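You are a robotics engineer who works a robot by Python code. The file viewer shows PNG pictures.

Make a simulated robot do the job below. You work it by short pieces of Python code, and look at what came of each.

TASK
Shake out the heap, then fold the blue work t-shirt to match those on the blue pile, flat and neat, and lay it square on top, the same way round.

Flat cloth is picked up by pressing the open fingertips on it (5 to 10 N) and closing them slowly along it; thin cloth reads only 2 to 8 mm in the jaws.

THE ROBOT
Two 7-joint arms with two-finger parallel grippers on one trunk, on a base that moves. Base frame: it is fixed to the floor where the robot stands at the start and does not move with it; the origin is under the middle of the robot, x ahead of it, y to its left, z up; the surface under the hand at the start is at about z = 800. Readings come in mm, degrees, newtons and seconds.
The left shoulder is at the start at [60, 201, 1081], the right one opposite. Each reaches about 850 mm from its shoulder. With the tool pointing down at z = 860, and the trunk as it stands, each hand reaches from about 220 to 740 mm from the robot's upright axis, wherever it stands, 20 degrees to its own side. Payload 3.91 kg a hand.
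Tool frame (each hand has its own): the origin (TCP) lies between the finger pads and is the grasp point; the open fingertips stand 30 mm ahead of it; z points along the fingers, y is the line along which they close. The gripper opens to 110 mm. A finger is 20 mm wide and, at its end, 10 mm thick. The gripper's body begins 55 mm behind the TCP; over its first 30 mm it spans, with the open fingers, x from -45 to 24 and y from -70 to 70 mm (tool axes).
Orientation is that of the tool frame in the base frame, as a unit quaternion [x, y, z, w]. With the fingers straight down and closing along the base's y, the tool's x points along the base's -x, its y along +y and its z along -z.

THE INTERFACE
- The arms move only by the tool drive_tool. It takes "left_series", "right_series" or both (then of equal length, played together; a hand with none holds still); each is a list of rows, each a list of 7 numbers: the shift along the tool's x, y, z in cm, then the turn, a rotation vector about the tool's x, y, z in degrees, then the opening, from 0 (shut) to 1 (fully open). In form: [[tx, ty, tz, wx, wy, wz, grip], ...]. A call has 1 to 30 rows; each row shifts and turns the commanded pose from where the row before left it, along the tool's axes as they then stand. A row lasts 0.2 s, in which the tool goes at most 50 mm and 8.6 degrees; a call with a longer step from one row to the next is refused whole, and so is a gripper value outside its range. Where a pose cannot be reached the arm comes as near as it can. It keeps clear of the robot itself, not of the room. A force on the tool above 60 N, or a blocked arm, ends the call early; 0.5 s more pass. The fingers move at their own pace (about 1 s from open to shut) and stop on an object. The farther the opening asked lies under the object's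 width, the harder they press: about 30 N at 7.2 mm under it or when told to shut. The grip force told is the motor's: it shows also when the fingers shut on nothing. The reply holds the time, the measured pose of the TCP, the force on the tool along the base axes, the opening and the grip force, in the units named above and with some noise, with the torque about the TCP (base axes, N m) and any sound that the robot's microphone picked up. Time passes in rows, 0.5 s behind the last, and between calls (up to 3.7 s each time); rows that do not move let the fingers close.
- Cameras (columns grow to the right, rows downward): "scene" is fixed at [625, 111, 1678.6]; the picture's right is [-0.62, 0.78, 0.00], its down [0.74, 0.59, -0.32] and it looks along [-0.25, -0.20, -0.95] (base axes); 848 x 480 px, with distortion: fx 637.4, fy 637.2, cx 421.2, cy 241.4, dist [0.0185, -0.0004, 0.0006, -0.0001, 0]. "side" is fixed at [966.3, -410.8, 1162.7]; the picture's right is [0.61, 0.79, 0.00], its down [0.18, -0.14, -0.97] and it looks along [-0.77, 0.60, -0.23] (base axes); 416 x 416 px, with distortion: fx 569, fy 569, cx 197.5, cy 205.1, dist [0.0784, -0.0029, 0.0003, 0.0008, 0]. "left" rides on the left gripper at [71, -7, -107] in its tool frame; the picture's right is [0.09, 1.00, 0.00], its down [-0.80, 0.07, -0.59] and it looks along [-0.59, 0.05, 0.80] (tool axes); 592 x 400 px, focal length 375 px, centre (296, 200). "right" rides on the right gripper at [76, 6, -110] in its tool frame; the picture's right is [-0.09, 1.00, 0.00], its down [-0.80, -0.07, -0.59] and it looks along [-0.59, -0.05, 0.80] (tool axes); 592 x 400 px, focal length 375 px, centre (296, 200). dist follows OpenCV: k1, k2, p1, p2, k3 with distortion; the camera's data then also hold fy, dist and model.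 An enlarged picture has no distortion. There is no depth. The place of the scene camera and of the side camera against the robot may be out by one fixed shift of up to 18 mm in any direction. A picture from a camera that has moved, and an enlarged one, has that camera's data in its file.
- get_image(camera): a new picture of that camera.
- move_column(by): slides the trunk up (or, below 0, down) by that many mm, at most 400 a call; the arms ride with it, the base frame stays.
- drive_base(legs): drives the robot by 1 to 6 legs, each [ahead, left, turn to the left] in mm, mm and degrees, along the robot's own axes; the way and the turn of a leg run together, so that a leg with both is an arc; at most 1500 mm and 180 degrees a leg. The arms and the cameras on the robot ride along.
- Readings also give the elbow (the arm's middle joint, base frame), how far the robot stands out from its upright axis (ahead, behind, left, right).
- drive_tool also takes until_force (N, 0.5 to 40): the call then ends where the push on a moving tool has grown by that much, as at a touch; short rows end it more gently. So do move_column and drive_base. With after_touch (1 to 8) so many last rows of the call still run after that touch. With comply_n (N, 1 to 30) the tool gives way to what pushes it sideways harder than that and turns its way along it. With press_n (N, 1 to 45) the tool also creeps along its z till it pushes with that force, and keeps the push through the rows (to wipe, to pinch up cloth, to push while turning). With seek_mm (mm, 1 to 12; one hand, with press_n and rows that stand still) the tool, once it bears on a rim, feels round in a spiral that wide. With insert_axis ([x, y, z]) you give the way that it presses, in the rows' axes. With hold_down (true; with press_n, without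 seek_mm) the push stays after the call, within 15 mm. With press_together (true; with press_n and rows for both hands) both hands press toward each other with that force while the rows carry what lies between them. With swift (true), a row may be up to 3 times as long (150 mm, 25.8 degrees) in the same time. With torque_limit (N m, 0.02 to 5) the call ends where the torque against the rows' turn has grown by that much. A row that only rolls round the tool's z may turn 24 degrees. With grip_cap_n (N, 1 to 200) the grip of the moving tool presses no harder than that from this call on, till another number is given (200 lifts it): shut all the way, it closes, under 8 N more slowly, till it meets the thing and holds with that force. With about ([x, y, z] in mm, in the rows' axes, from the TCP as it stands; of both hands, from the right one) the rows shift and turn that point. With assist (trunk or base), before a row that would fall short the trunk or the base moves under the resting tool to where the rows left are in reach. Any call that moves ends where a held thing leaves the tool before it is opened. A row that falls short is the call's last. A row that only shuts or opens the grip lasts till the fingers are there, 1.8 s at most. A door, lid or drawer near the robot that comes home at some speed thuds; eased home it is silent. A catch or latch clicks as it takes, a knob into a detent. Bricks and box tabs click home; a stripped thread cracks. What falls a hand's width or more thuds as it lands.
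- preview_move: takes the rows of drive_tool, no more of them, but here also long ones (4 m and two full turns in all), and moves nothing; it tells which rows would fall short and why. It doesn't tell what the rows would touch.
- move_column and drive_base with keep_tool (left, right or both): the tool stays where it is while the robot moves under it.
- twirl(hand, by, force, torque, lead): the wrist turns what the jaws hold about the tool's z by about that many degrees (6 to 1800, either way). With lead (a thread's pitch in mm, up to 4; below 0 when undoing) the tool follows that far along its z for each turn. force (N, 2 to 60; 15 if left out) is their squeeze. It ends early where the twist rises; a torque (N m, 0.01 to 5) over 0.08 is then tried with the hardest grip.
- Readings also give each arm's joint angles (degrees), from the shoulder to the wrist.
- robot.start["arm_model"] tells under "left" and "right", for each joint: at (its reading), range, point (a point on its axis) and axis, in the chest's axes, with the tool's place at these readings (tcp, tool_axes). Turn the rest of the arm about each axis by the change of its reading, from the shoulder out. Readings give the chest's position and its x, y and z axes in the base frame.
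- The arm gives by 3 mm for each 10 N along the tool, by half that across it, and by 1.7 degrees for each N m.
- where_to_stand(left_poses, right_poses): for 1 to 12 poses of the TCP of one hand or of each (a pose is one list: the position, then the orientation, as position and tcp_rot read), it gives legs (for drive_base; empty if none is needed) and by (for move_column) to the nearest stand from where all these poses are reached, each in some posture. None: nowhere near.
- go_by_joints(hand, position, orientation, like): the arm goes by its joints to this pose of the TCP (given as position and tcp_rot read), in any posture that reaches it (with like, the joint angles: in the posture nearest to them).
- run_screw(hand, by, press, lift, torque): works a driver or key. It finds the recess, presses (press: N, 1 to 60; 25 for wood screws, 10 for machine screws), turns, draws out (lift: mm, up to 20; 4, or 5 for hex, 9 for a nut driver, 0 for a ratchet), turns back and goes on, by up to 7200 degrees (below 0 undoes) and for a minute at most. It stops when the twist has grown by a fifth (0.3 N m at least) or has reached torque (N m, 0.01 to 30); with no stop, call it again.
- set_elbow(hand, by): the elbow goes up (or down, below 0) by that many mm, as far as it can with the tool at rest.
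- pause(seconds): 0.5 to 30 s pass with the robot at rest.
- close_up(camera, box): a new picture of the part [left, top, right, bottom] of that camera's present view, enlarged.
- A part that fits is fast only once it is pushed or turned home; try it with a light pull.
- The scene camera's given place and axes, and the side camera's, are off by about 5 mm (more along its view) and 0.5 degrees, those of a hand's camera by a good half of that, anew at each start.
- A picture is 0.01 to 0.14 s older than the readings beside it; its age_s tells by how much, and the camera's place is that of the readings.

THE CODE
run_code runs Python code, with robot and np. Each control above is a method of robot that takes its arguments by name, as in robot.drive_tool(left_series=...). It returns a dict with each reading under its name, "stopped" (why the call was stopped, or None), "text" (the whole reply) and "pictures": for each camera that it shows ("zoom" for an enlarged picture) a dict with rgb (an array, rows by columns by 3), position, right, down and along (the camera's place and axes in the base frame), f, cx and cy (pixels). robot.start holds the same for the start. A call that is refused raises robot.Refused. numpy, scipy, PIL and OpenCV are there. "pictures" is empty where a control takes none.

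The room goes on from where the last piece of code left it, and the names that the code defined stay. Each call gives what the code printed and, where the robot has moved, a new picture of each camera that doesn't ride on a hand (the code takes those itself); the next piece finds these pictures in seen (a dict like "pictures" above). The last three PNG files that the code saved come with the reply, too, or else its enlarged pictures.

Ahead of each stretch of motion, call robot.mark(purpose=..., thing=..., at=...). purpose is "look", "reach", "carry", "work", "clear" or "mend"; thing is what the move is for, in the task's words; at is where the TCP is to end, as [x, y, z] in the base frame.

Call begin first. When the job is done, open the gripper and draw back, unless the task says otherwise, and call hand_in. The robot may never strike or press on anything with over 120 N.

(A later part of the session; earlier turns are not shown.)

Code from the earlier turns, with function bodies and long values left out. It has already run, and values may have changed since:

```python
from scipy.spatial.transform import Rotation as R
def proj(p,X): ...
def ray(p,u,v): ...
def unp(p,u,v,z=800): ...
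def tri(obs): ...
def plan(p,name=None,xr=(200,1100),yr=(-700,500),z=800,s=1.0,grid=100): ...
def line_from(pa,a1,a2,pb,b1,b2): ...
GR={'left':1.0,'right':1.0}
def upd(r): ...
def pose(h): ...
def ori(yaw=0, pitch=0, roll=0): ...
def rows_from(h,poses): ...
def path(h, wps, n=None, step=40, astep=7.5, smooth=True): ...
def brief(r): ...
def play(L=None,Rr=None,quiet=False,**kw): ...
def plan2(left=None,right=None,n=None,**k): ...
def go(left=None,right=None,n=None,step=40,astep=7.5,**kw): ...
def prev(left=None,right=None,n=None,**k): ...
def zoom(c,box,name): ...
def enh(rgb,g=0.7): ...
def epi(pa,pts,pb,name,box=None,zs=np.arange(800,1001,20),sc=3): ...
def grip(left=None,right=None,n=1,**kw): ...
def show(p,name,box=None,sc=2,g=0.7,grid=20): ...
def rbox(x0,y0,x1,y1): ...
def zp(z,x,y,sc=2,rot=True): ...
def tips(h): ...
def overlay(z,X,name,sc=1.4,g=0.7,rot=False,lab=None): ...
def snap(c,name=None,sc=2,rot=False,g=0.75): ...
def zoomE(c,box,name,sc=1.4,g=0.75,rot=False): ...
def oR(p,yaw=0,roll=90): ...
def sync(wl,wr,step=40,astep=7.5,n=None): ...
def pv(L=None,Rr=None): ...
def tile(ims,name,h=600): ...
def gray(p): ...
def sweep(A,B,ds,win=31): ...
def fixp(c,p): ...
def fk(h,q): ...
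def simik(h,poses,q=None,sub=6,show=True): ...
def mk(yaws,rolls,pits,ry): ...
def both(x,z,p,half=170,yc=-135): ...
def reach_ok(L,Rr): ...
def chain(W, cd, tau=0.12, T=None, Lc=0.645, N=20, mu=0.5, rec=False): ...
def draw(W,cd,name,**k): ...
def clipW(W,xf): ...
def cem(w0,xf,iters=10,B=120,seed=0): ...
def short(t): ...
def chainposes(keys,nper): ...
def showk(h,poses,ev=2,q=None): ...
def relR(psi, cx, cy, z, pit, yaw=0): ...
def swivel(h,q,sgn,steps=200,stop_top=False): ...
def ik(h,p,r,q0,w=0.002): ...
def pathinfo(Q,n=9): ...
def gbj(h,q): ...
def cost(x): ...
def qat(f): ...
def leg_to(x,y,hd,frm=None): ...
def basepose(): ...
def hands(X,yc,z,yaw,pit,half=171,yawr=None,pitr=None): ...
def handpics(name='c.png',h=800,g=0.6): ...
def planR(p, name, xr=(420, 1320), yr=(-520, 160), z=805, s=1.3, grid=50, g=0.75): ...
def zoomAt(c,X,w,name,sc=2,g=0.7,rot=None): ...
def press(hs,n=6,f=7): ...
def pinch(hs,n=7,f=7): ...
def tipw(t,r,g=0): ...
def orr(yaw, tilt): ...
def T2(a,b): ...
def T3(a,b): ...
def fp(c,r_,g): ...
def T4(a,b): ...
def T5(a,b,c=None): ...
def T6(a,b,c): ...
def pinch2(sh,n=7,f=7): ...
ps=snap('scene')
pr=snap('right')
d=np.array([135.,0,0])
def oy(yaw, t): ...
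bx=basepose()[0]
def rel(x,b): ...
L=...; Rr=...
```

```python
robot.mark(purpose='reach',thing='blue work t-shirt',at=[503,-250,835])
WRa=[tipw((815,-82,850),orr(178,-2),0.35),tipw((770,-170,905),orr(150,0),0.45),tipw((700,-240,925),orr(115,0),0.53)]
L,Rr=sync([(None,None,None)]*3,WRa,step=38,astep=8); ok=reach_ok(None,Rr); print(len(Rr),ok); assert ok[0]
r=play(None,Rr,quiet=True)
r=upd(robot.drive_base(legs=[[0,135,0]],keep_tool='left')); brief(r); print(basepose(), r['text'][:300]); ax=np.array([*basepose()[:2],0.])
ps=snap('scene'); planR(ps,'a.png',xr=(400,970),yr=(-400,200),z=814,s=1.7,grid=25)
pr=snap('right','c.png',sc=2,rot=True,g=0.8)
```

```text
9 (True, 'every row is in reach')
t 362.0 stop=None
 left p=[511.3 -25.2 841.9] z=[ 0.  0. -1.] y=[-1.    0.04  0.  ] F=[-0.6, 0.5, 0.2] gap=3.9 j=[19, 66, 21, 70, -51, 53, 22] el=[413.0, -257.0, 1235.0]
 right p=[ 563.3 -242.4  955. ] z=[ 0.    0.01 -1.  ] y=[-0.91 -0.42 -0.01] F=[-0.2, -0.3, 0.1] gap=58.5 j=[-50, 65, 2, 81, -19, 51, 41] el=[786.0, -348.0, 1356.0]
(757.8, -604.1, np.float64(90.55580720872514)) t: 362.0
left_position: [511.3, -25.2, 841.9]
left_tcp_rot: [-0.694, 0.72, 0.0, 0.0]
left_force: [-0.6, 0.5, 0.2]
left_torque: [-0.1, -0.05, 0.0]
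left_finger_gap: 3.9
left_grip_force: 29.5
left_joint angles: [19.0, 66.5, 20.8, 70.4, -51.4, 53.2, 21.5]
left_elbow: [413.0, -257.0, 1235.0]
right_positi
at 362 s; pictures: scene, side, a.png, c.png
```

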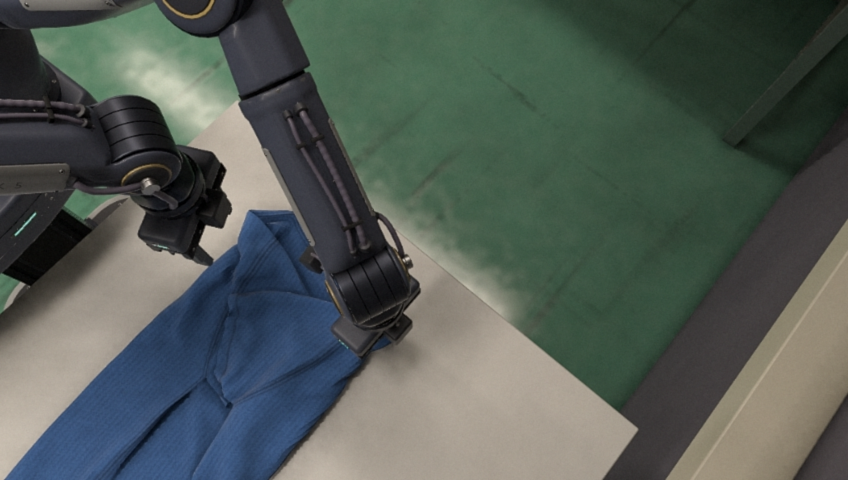

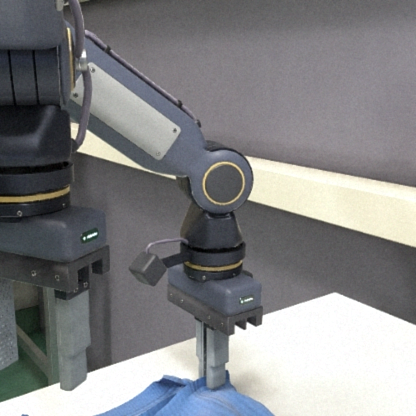

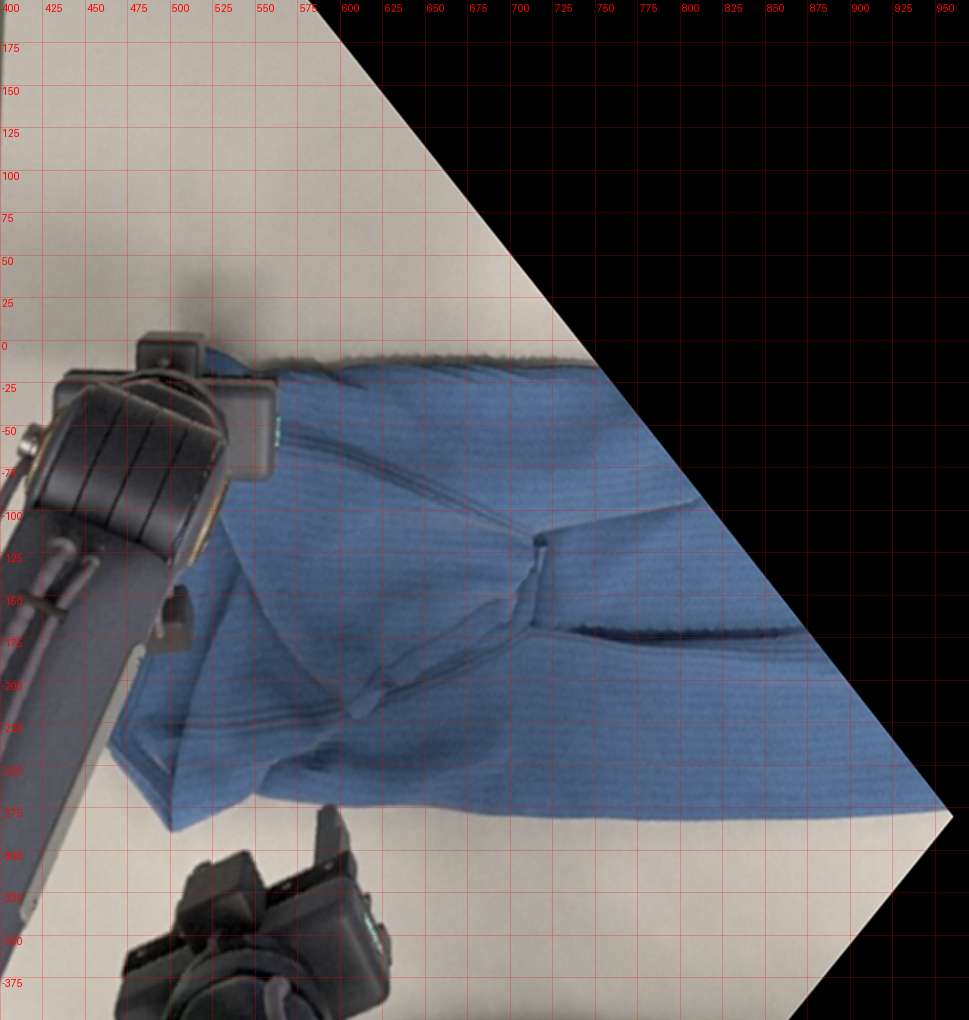

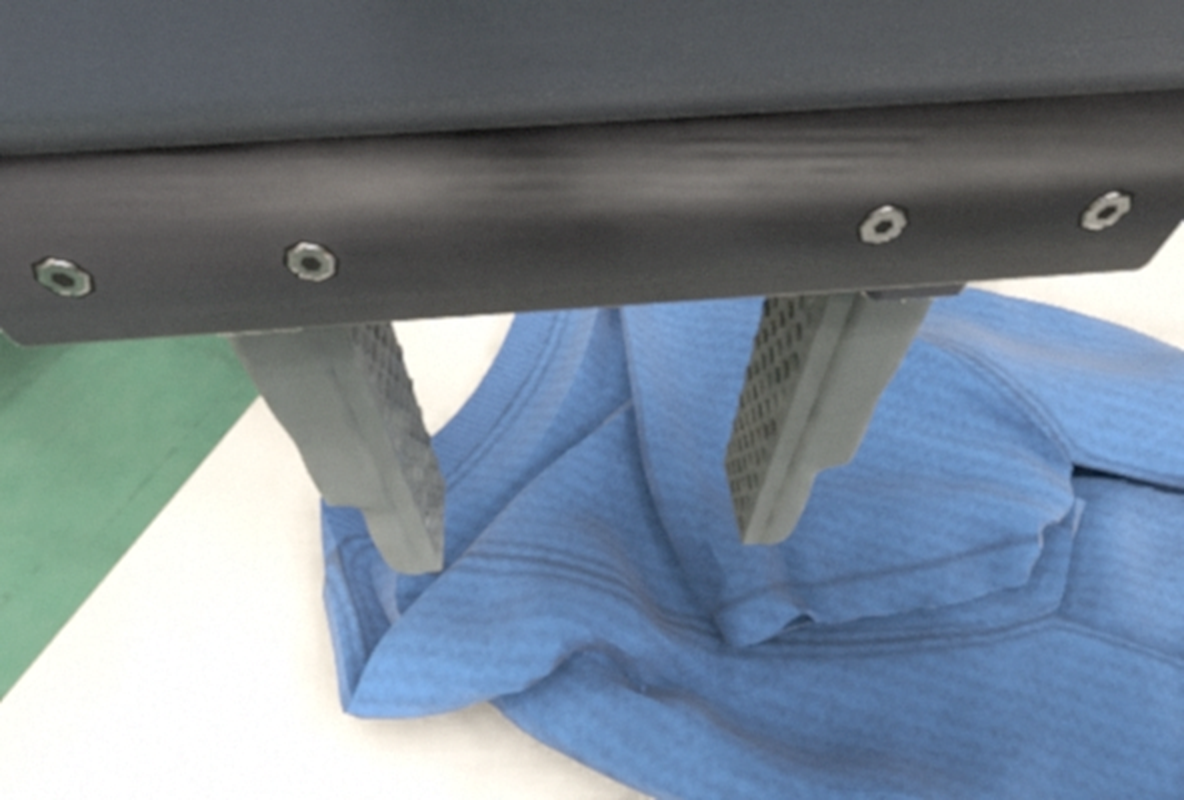

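```python
zs=zoomE('scene',[205,185,325,265],'a.png',sc=1.4,g=0.6)
zr=zoomE('right',[300,20,500,170],'b.png',sc=2,rot=True,g=0.9)
```

```text
at 362 s; pictures: a.png, b.png
```

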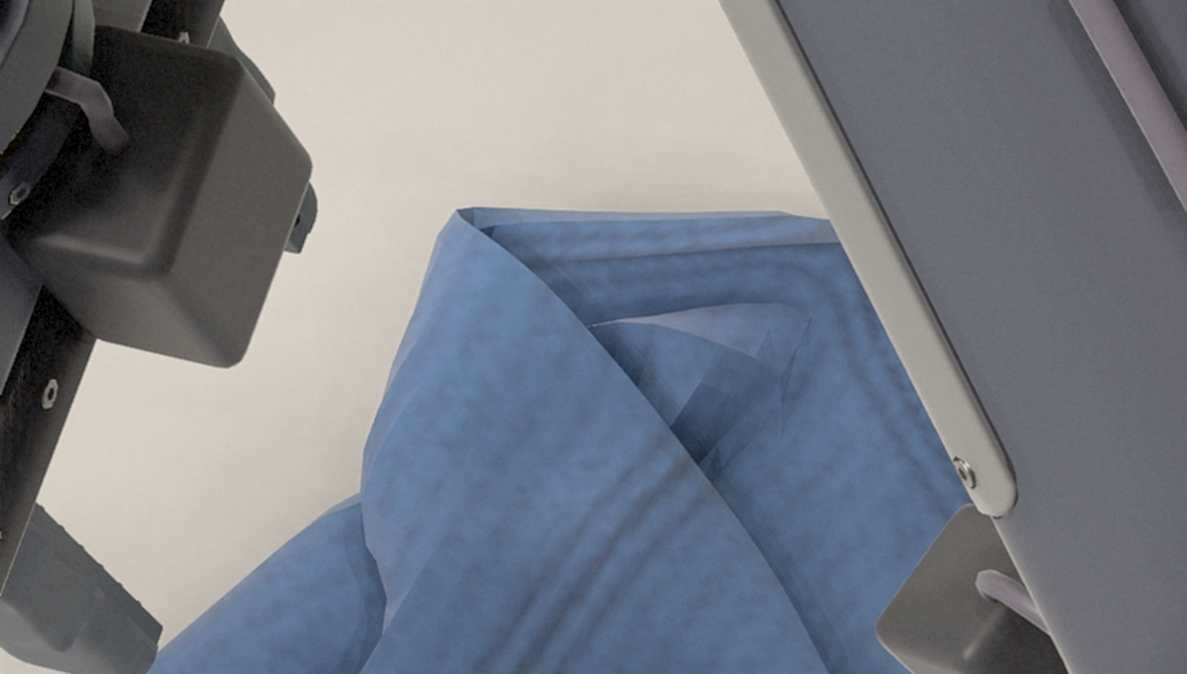

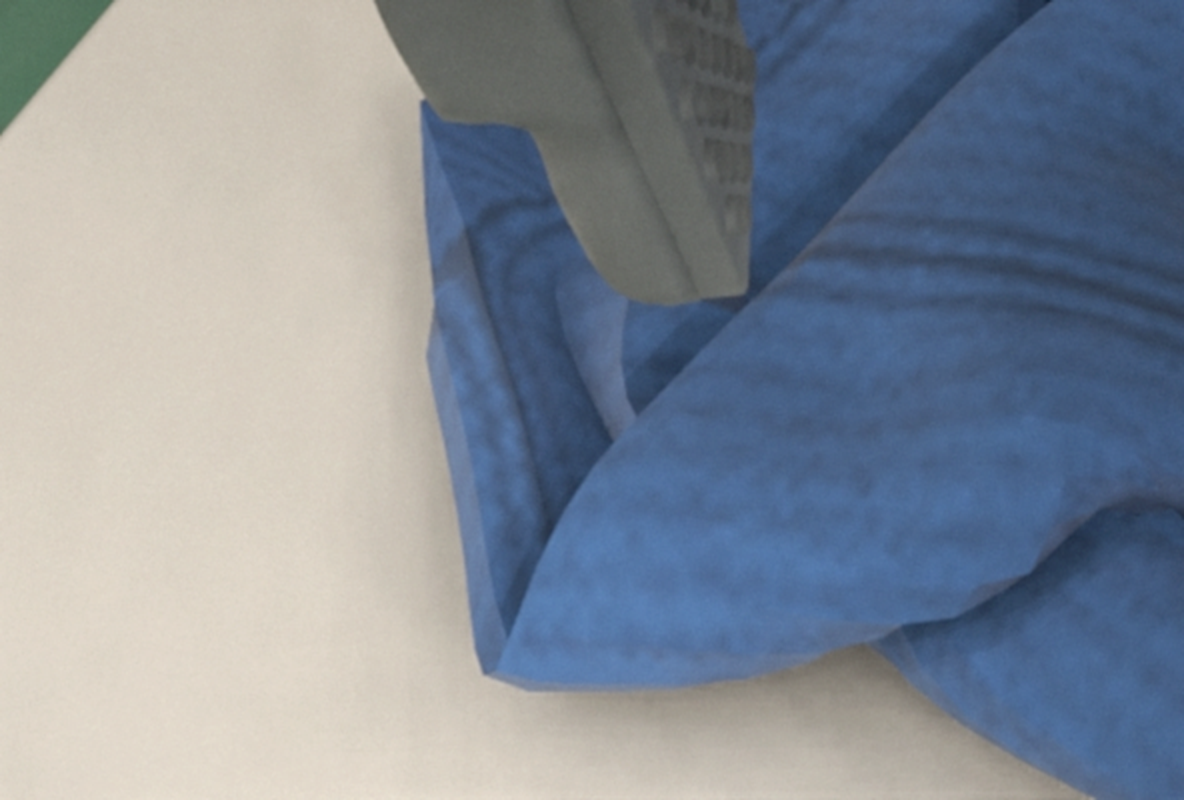

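```python
def T7(a,b):
    X,e=tri([zp(zs,a[0],a[1],1.4,False),zp(zr,b[0],b[1],2,True)]); print(np.round(X),e); return X
T7((458,209),(485,673)); T7((700,465),(808,252)); T7((780,212),(428,355)); T7((362,494),(872,642)); T7((805,318),(560,285))
```

```text
[ 502. -281.  830.] [array([ 1.4, -3.5]), array([-4.4, -0.2])]
[ 510. -220.  823.] [array([-0.3,  1.5]), array([1.2, 0.2])]
[ 465. -246.  811.] [array([ 0.4, -0.3]), array([-0.6, -0. ])]
[ 544. -262.  825.] [array([ 11. , -19.1]), array([-21.9,  -4.3])]
[ 477. -231.  809.] [array([ 1. , -2.1]), array([-2.2, -0.2])]
at 362 s; pictures: none, as the robot has not moved
```

```python
WRa=[tipw((515,-258,885),oy(104,0),0.52),tipw((500,-261,850),oy(100,0),0.52),tipw((500,-261,812),oy(100,0),0.52)]
L,Rr=sync([(None,None,None)]*3,WRa,step=22,astep=8); ok=reach_ok(None,Rr); print(len(Rr),ok); assert ok[0]
r=play(None,Rr)
press(['right'])
zr=zoomE('right',[130,0,500,250],'b.png',sc=2,rot=True,g=0.8)
```

```text
7 (True, 'every row is in reach')
t 363.7 stop=None
 left p=[511.  -25.1 841.9] z=[ 0.  0. -1.] y=[-1.    0.04  0.  ] F=[-0.4, 0.4, 0.0] gap=3.9 j=[19, 66, 21, 70, -51, 53, 22] el=[413.0, -257.0, 1235.0]
 right p=[ 499.4 -260.7  842.2] z=[-0. -0. -1.] y=[-0.98 -0.18  0.  ] F=[0.1, 0.0, 1.3] gap=58.5 j=[-55, 85, -1, 65, -14, 46, 56] el=[709.0, -352.0, 1263.0]
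t 365.3 stop=None
 left p=[511.  -25.2 841.9] z=[ 0.  0. -1.] y=[-1.    0.04  0.  ] F=[-0.2, 0.4, 0.2] gap=3.9 j=[19, 66, 21, 70, -51, 53, 22] el=[413.0, -257.0, 1235.0]
 right p=[ 499.8 -260.9  836.8] z=[ 0. -0. -1.] y=[-0.98 -0.18 -0.  ] F=[0.3, -0.2, 4.8] gap=58.5 j=[-55, 86, -1, 65, -14, 46, 56] el=[708.0, -352.0, 1259.0]
at 365 s; pictures: scene, side, b.png
```

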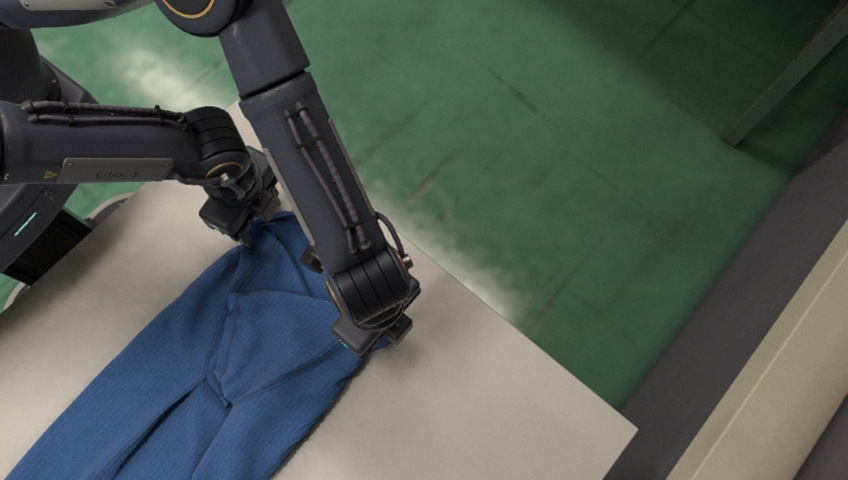

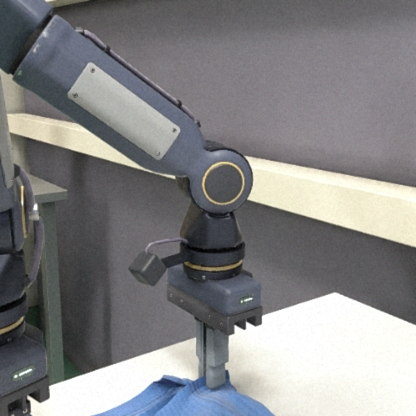

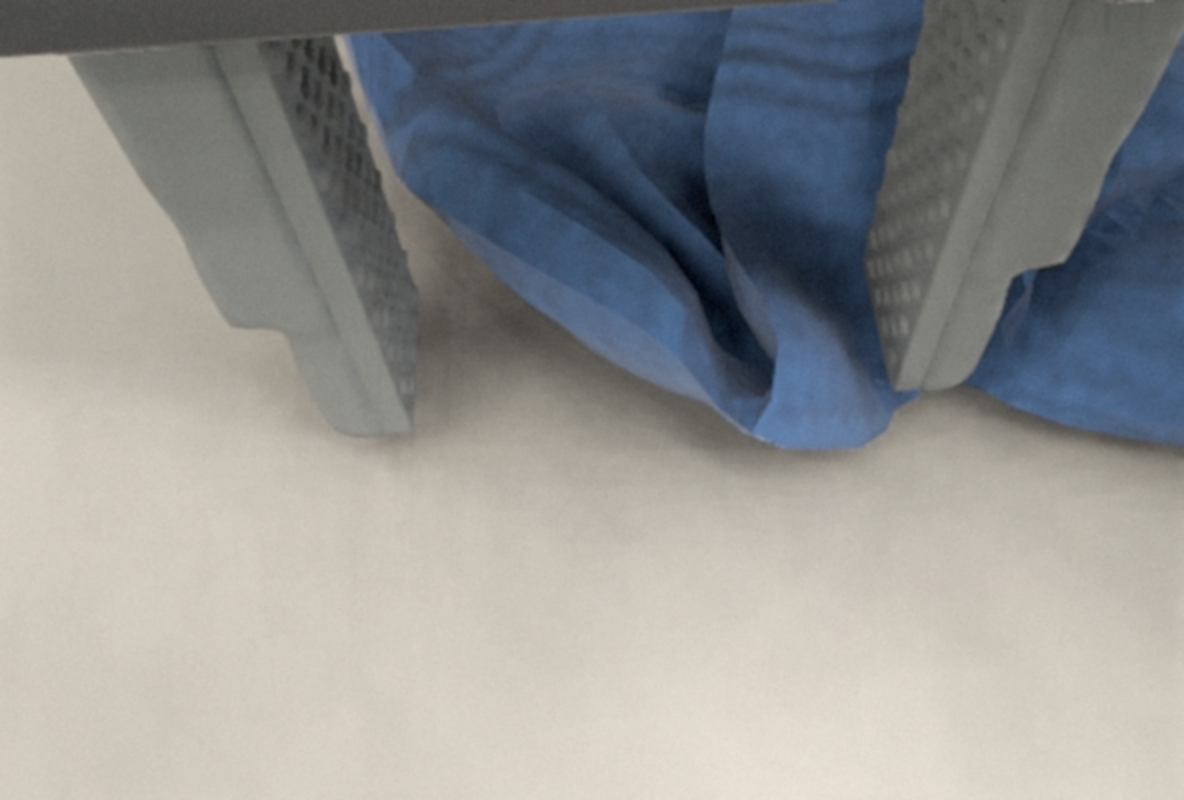

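```python
pinch2({'right':-10},n=8)
r=grip(right=0)
zr=zoomE('right',[130,0,500,250],'b.png',sc=2,rot=True,g=0.8)
zl=zoomE('left',[130,0,500,250],'a.png',sc=2,rot=True,g=0.8)
```

```text
t 367.6 stop=None
 left p=[510.9 -25.2 841.9] z=[ 0.  0. -1.] y=[-1.    0.04  0.  ] F=[-0.5, 0.2, 0.0] gap=3.9 j=[19, 67, 21, 70, -51, 53, 22] el=[413.0, -257.0, 1235.0]
 right p=[ 508.2 -259.2  836.4] z=[-0.  0. -1.] y=[-0.98 -0.17  0.  ] F=[-1.4, -0.4, 7.1] gap=7.0 j=[-54, 85, -2, 68, -15, 44, 56] el=[712.0, -350.0, 1264.0]
t 367.9 stop=None
 left p=[510.9 -25.2 841.9] z=[ 0.  0. -1.] y=[-1.    0.04  0.  ] F=[-0.6, 0.3, 0.0] gap=3.9 j=[19, 67, 21, 70, -51, 53, 22] el=[413.0, -257.0, 1235.0]
 right p=[ 508.2 -259.2  836.4] z=[-0.  0. -1.] y=[-0.98 -0.17  0.  ] F=[-1.5, -0.4, 7.0] gap=7.0 j=[-54, 85, -2, 68, -15, 44, 56] el=[712.0, -350.0, 1264.0]
at 368 s; pictures: scene, side, b.png, a.png
```

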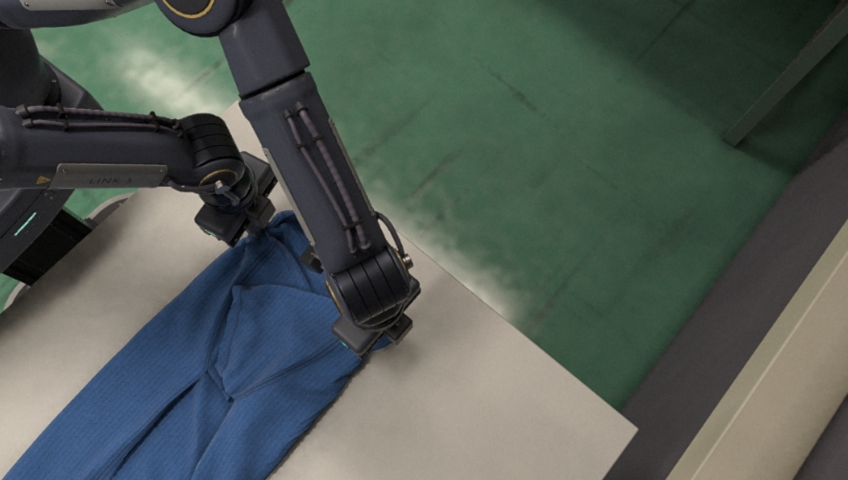

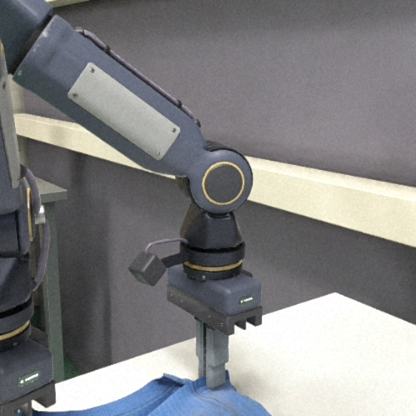

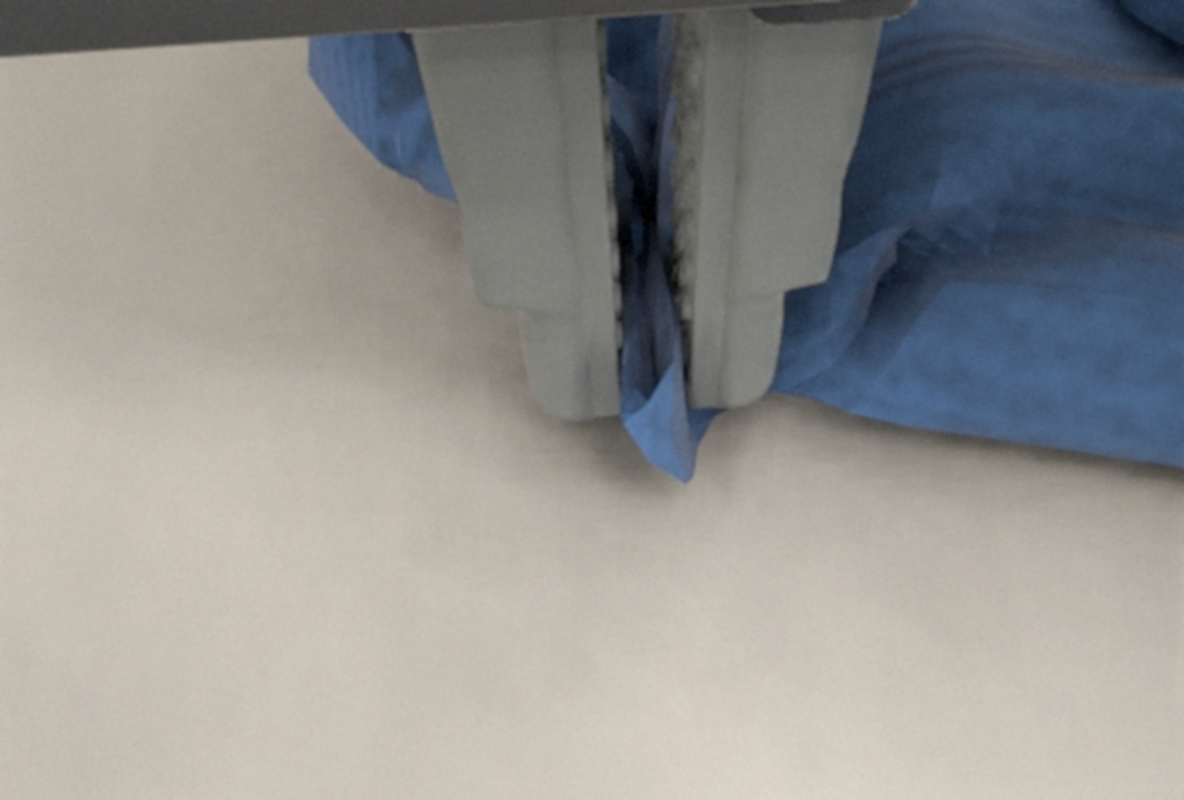

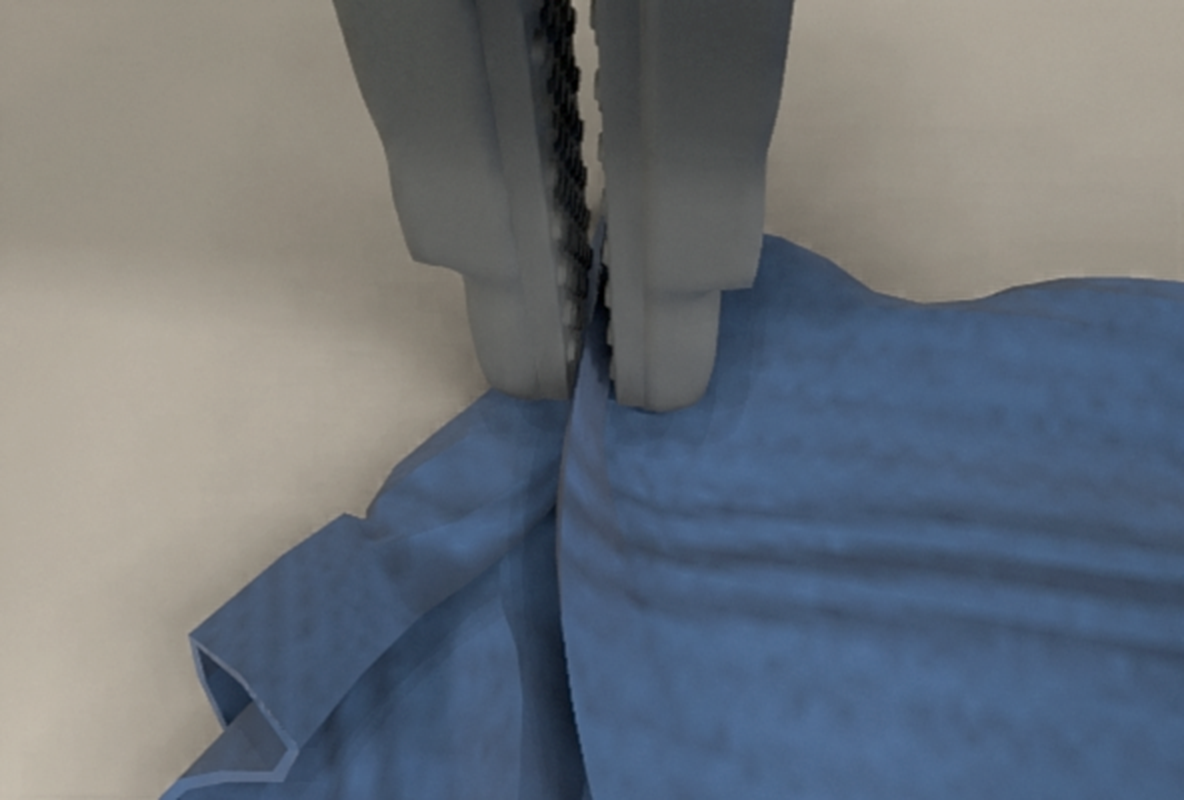

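```python
bx=basepose()[0]
def two(x,z,t=0,yl=-25,yr=-261,yawl=89,yawr=96): return tipw((x,yl,z),oy(yawl,t)),tipw((x-2,yr,z),oy(yawr,t))
pts=[(516,832,0),(590,900,-4),(690,995,-6),(790,1078,-8)]
W=[two(*p) for p in pts]; WL1=[w[0] for w in W]; WR1=[w[1] for w in W]
pts2=[(790,1078,-8),(870,1038,-12),(960,950,-17),(1030,875,-22),(1066,832,-26)]
W=[two(rel(p[0],1108),*p[1:]) for p in pts2]; WL2=[w[0] for w in W]; WR2=[w[1] for w in W]
L,Rr=sync(WL1+WL2,WR1+WR2,n=30,astep=25); print(reach_ok(L,Rr)); showk('right',Rr,ev=2); print(); showk('left',L,ev=2);
```

```text
(False, 'right hand would fall short: row 20 (row 20: the arm would meet the other arm; short by 6.0 mm and 0.0 degrees; another posture of the arm reaches the last pose; with assist the robot looks for a place from which the rows are in reach)')
[-53  72  -2  82 -14  41  58] el [  -8  253 1328] tcp [-207  343  895]
[-49  59  -2  95 -14  38  55] el [  51  249 1381] tcp [-151  343  945]
[-45  47  -2 104 -14  40  51] el [ 114  232 1422] tcp [-96 343 997]
[-41  34  -1 110 -14  45  45] el [ 179  204 1449] tcp [ -40  343 1047]
[-35  22  -1 113 -12  52  37] el [ 239  163 1464] tcp [  18  343 1095]
[-39  25   1 108 -12  55  42] el [ 220  171 1463] tcp [ -20  343 1108]
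[-45  34   2  99 -11  56  49] el [ 167  194 1453] tcp [ -96  343 1108]
[-51  44   3  86 -11  60  54] el [ 110  208 1434] tcp [-171  343 1108]
[-55  55   3  70 -10  65  57] el [  51  216 1404] tcp [-246  343 1108]
[-59  66   4  53 -10  72  59] el [  -1  218 1364] tcp [-311  343 1105]
[-53  55   4  77 -10  55  57] el [  56  225 1401] tcp [-243  343 1072]
[-47  51   4  93 -11  40  53] el [  90  238 1409] tcp [-187  343 1022]
[-39  51   4 106 -12  26  47] el [ 116  262 1401] tcp [-133  343  970]
[-28  54   5 114 -15  11  40] el [ 145  300 1376] tcp [-81 343 915]
[-13  60   6 119 -21  -1  32] el [ 193  346 1325] tcp [-31 343 859]

[ 13  62  21  73 -50  58  28] el [-321  347 1269] tcp [-205  579  895]
[  4  60  22  72 -49  65  34] el [-285  347 1295] tcp [-149  579  945]
[ -3  59  23  67 -47  72  37] el [-250  346 1312] tcp [-94 579 997]
[-11  60  25  59 -46  81  40] el [-208  345 1320] tcp [ -38  579 1047]
[-20  64  25  45 -45  92  40] el [-156  343 1316] tcp [  20  579 1095]
[-17  60  25  50 -45  91  38] el [-185  336 1332] tcp [ -18  579 1108]
[ -8  53  25  59 -45  88  34] el [-238  322 1349] tcp [ -94  579 1108]
[  0  47  25  64 -45  85  27] el [-282  305 1358] tcp [-169  579 1108]
[  7  44  25  65 -45  83  19] el [-317  288 1361] tcp [-244  579 1108]
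[ 14  43  24  63 -45  82  12] el [-341  277 1358] tcp [-309  579 1105]
[  7  46  22  68 -48  80  23] el [-311  298 1353] tcp [-241  579 1072]
[  1  53  20  70 -52  77  32] el [-278  326 1333] tcp [-185  579 1022]
[ -5  62  18  68 -55  75  40] el [-235  353 1303] tcp [-131  579  970]
[-11  72  16  61 -57  75  46] el [-182  373 1260] tcp [-79 579 915]
[-17  86  14  48 -58  79  48] el [-121  380 1200] tcp [-29 579 859]
at 368 s; pictures: scene, side
```

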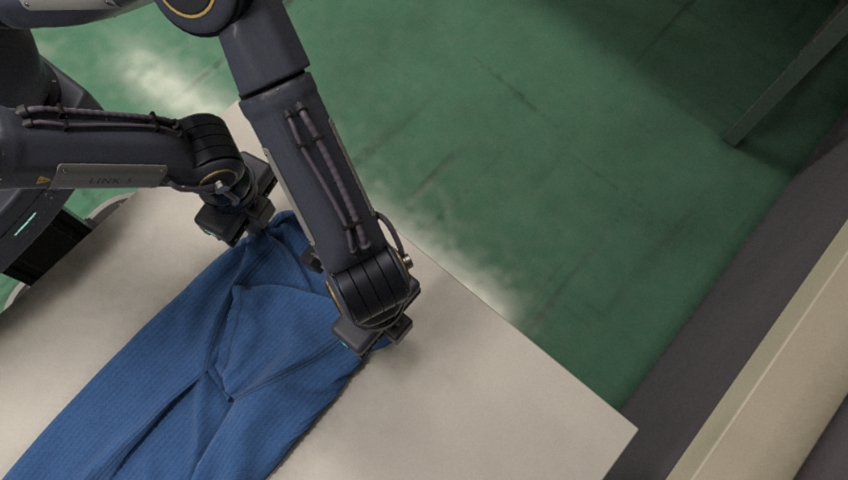

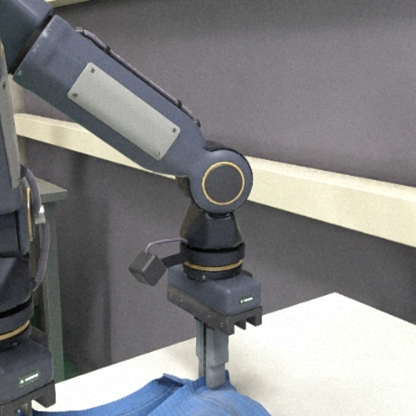

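```python
robot.mark(purpose='work',thing='blue work t-shirt',at=[1066,-145,860])
L,Rr=sync(WL1,WR1,step=27); ok=reach_ok(L,Rr); print(len(L),ok); assert ok[0]
r=play(L,Rr)
pl,pr=handpics('c.png')
snap('side','a.png',sc=2)
snap('scene','b.png',sc=1.4)
```

```text
15 (True, 'every row is in reach')
t 372.1 stop=None
 left p=[ 795.7  -25.7 1107.7] z=[-0.13 -0.   -0.99] y=[-0.99  0.02  0.13] F=[-0.4, 0.4, -0.3] gap=3.9 j=[-23, 66, 25, 41, -44, 94, 40] el=[619.0, -265.0, 1316.0]
 right p=[ 792.5 -261.1 1106.3] z=[-0.13 -0.   -0.99] y=[-0.99 -0.11  0.13] F=[0.0, -0.2, -0.1] gap=6.4 j=[-35, 19, -2, 114, -12, 55, 35] el=[1010.0, -456.0, 1465.0]
at 374 s; pictures: scene, side, c.png, a.png, b.png
```

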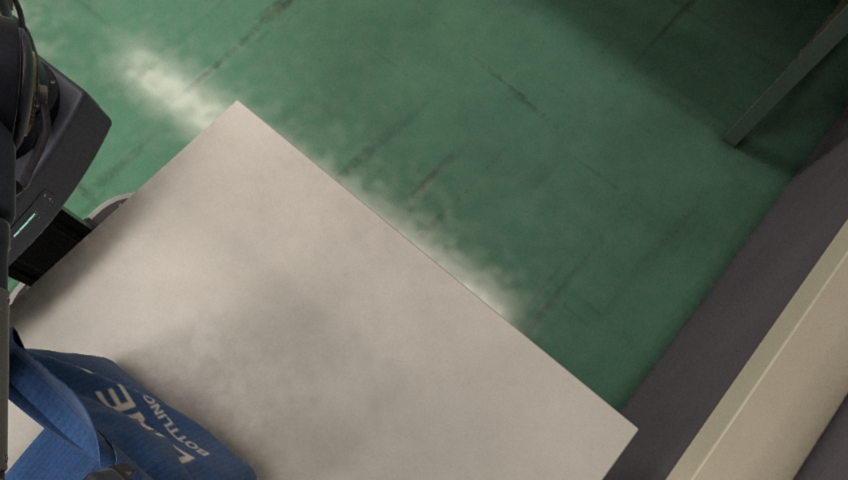

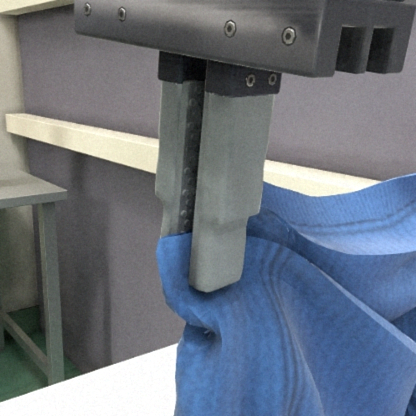

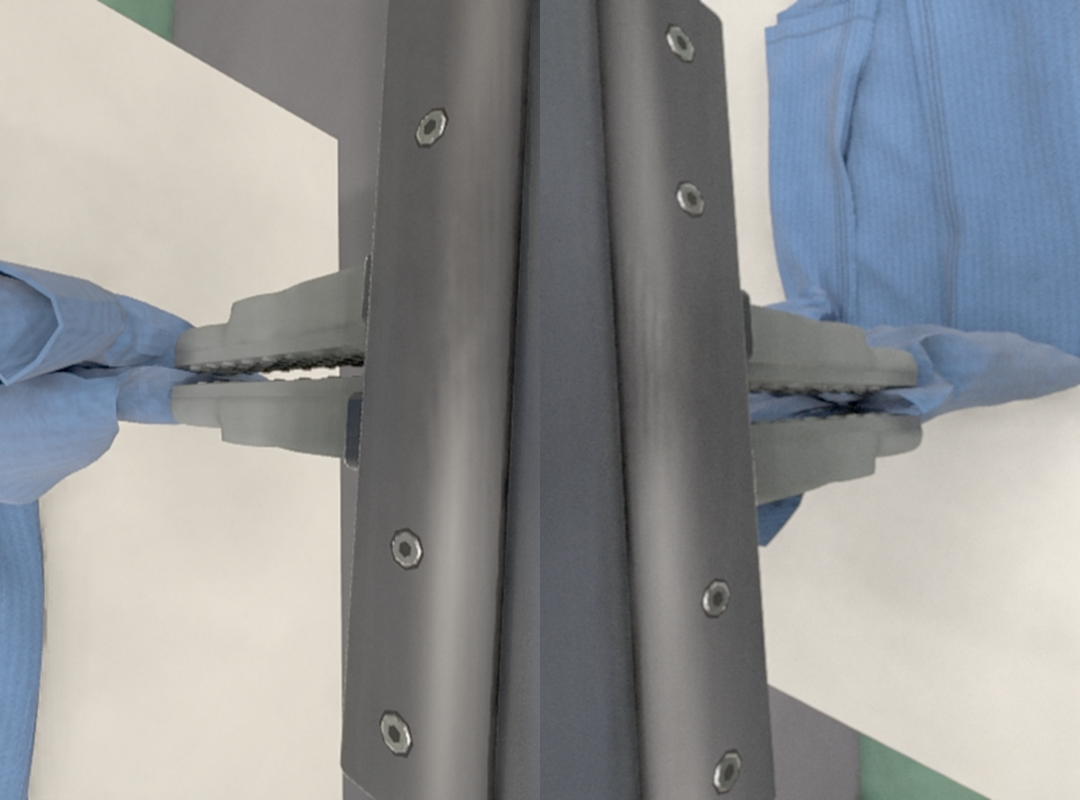

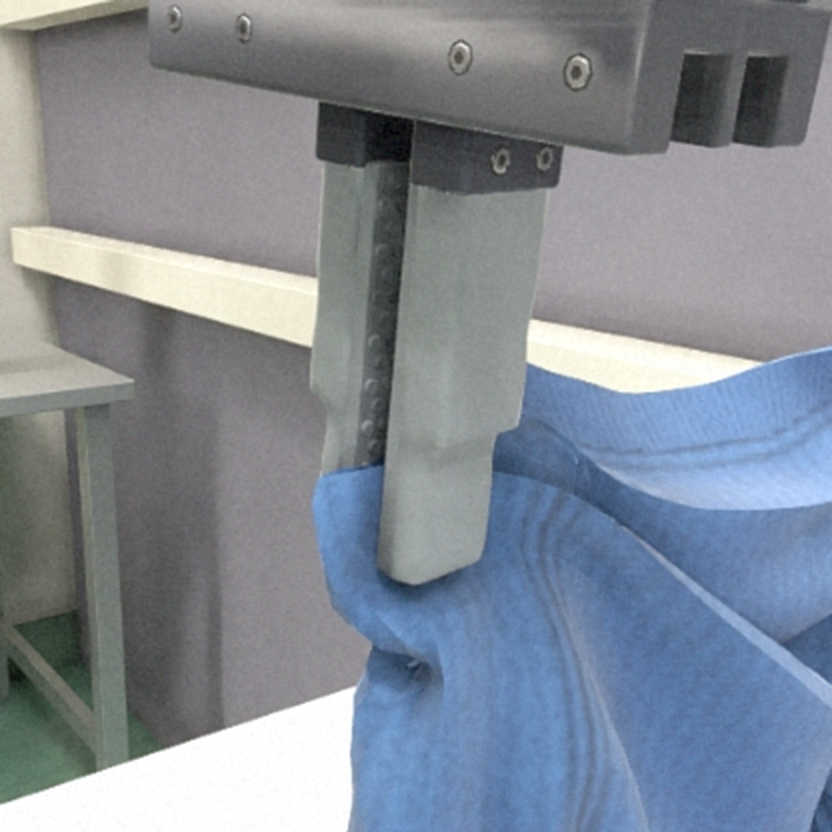

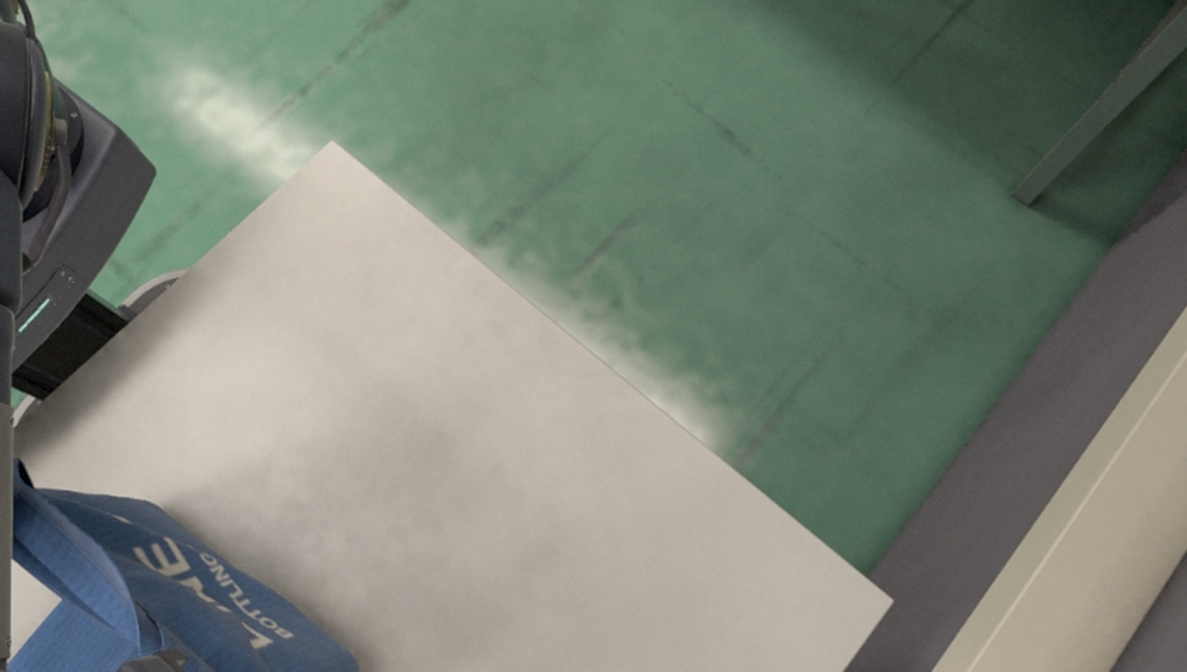

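```python
print(pose('left')[0],pose('right')[0],GR,basepose())
zs=zoomE('scene',[0,310,300,480],'a.png',sc=1.6,g=0.6)
pr=snap('right'); planR(pr,'b.png',xr=(700,1200),yr=(-400,50),z=810,s=2,grid=25,g=0.8)
pl=snap('left'); planR(pl,'c.png',xr=(600,1200),yr=(-200,250),z=810,s=1.8,grid=25,g=0.8)
```

```text
[ 795.7  -25.7 1107.7] [ 792.5 -261.1 1106.3] {'left': np.float64(0.0), 'right': np.float64(0.0)} (759.7, -604.4, np.float64(90.55002258704695))
at 374 s; pictures: a.png, b.png, c.png
```

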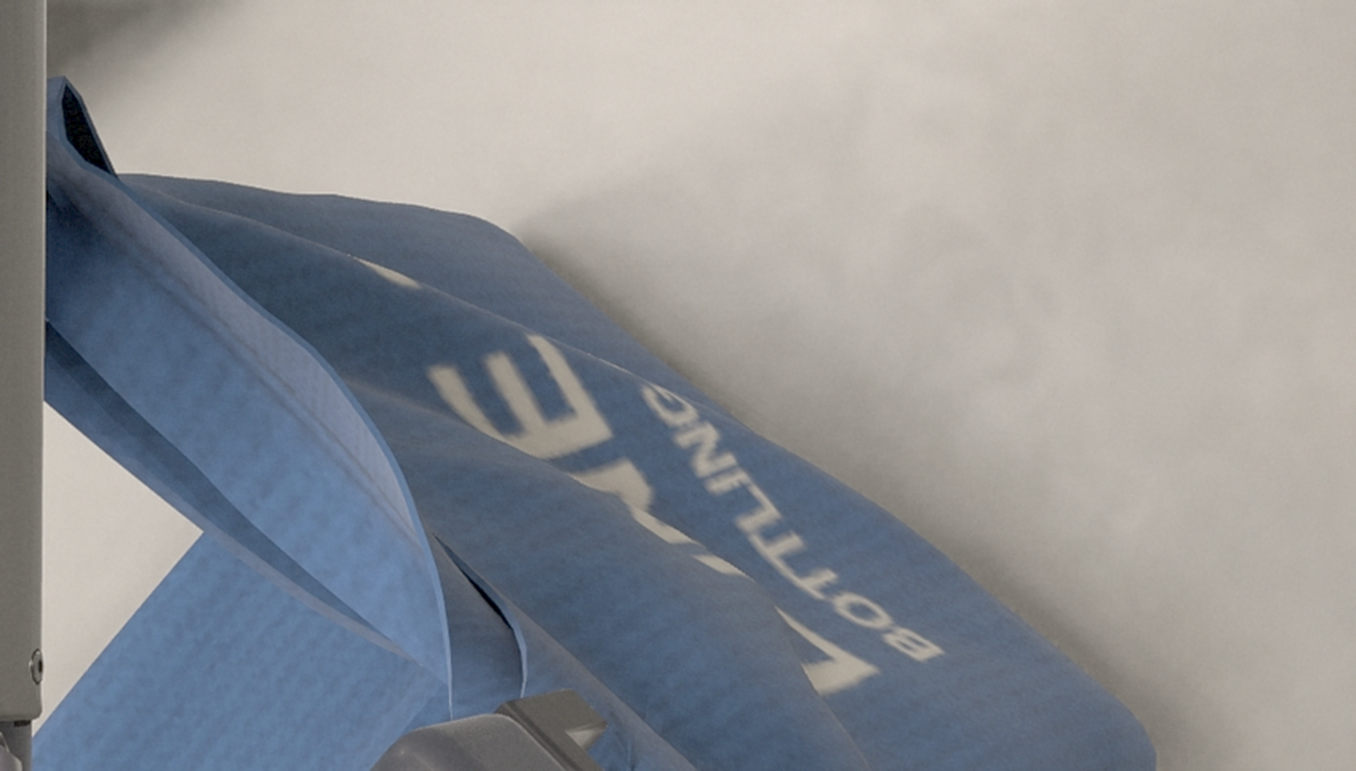

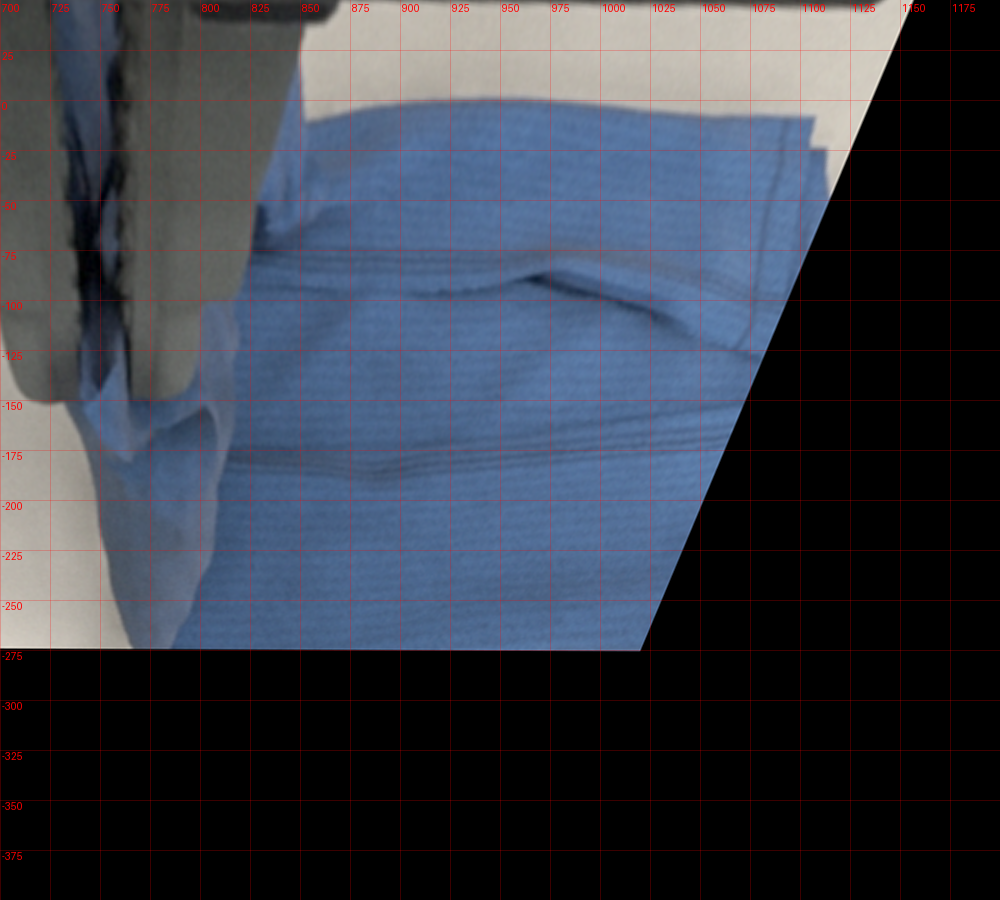

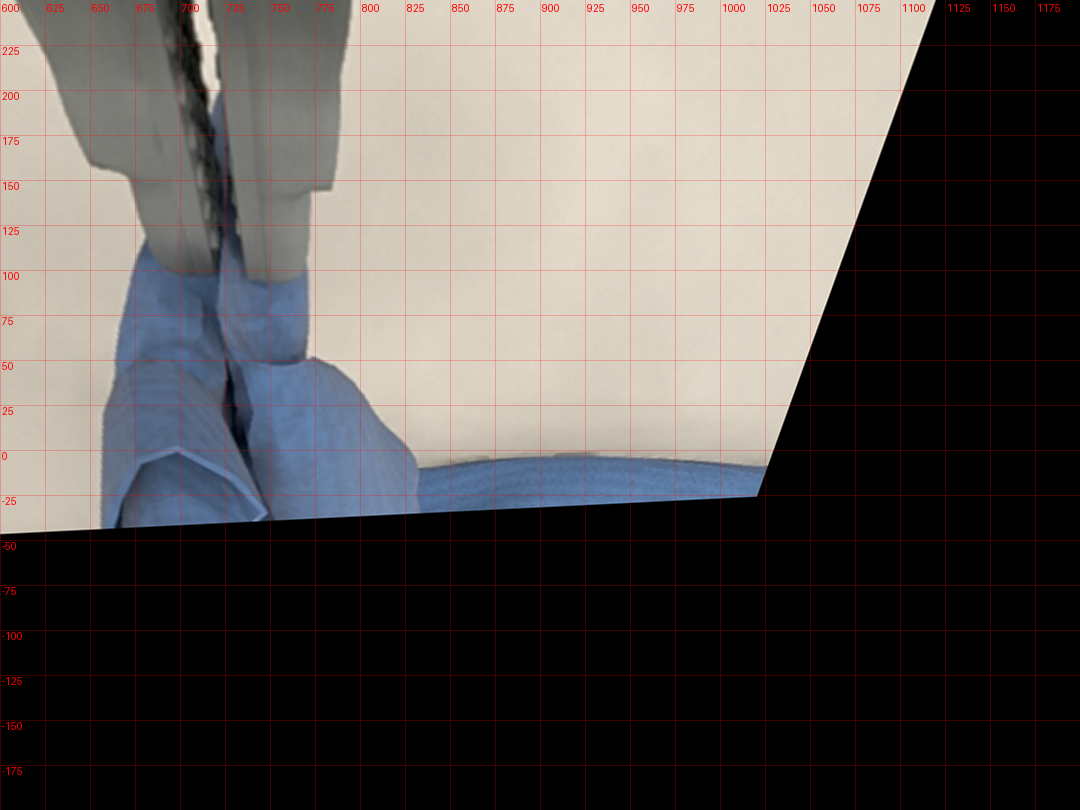

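```python
r=upd(robot.drive_base(legs=[[10,-305,0]],keep_tool='both')); brief(r); print(basepose()); ax=np.array([*basepose()[:2],0.])
pts2=[(830,1062,-10,-21,-265),(880,1030,-12,-18,-268),(960,950,-16,-17,-269),(1030,875,-20,-17,-269),(1062,838,-22,-17,-269)]
W=[two(*p,yawr=92) for p in pts2]; WL2=[w[0] for w in W]; WR2=[w[1] for w in W]
L,Rr=sync(WL2,WR2,step=27); print(len(L),reach_ok(L,Rr)); showk('right',Rr,ev=2); print(); showk('left',L,ev=2);
```

```text
t 379.5 stop=None
 left p=[ 793.6  -26.6 1107.4] z=[-0.14 -0.   -0.99] y=[-0.99  0.01  0.14] F=[-0.5, 0.4, -0.5] gap=3.9 j=[6, 43, 25, 69, -44, 83, 23] el=[705.0, -312.0, 1369.0]
 right p=[ 790.6 -262.1 1106.1] z=[-0.13 -0.   -0.99] y=[-0.99 -0.11  0.13] F=[-0.2, -0.2, -0.2] gap=6.4 j=[-56, 51, 3, 77, -10, 63, 58] el=[1085.0, -388.0, 1419.0]
(1015.1, -593.6, np.float64(90.68185577391449))
14 (True, 'every row is in reach')
[-52  44   2  91  -9  53  58] el [ 108  205 1436] tcp [-175  328 1087]
[-48  40   2 103  -9  44  55] el [ 136  207 1442] tcp [-130  326 1058]
[-42  39   1 111 -10  34  50] el [ 153  219 1439] tcp [ -92  325 1021]
[-35  40   1 119 -11  24  45] el [ 169  239 1430] tcp [-53 325 983]
[-27  43   2 124 -13  14  39] el [ 187  266 1412] tcp [-16 325 945]
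[-16  47   2 127 -17   6  33] el [ 213  299 1384] tcp [ 21 325 906]
[ -5  52   2 128 -22  -1  27] el [ 248  328 1346] tcp [ 56 325 866]

[  0  48  24  68 -47  83  29] el [-283  306 1357] tcp [-173  573 1087]
[ -5  53  23  66 -49  82  35] el [-253  326 1341] tcp [-128  576 1058]
[ -9  59  21  65 -50  80  40] el [-223  344 1320] tcp [ -90  576 1021]
[-13  66  20  61 -52  80  44] el [-188  359 1294] tcp [-51 577 983]
[-17  74  19  55 -53  80  46] el [-150  369 1262] tcp [-14 577 945]
[-21  83  18  46 -54  81  47] el [-108  372 1221] tcp [ 23 577 906]
[-25  94  17  31 -54  85  46] el [ -64  364 1168] tcp [ 58 577 866]
at 380 s; pictures: scene, side
```

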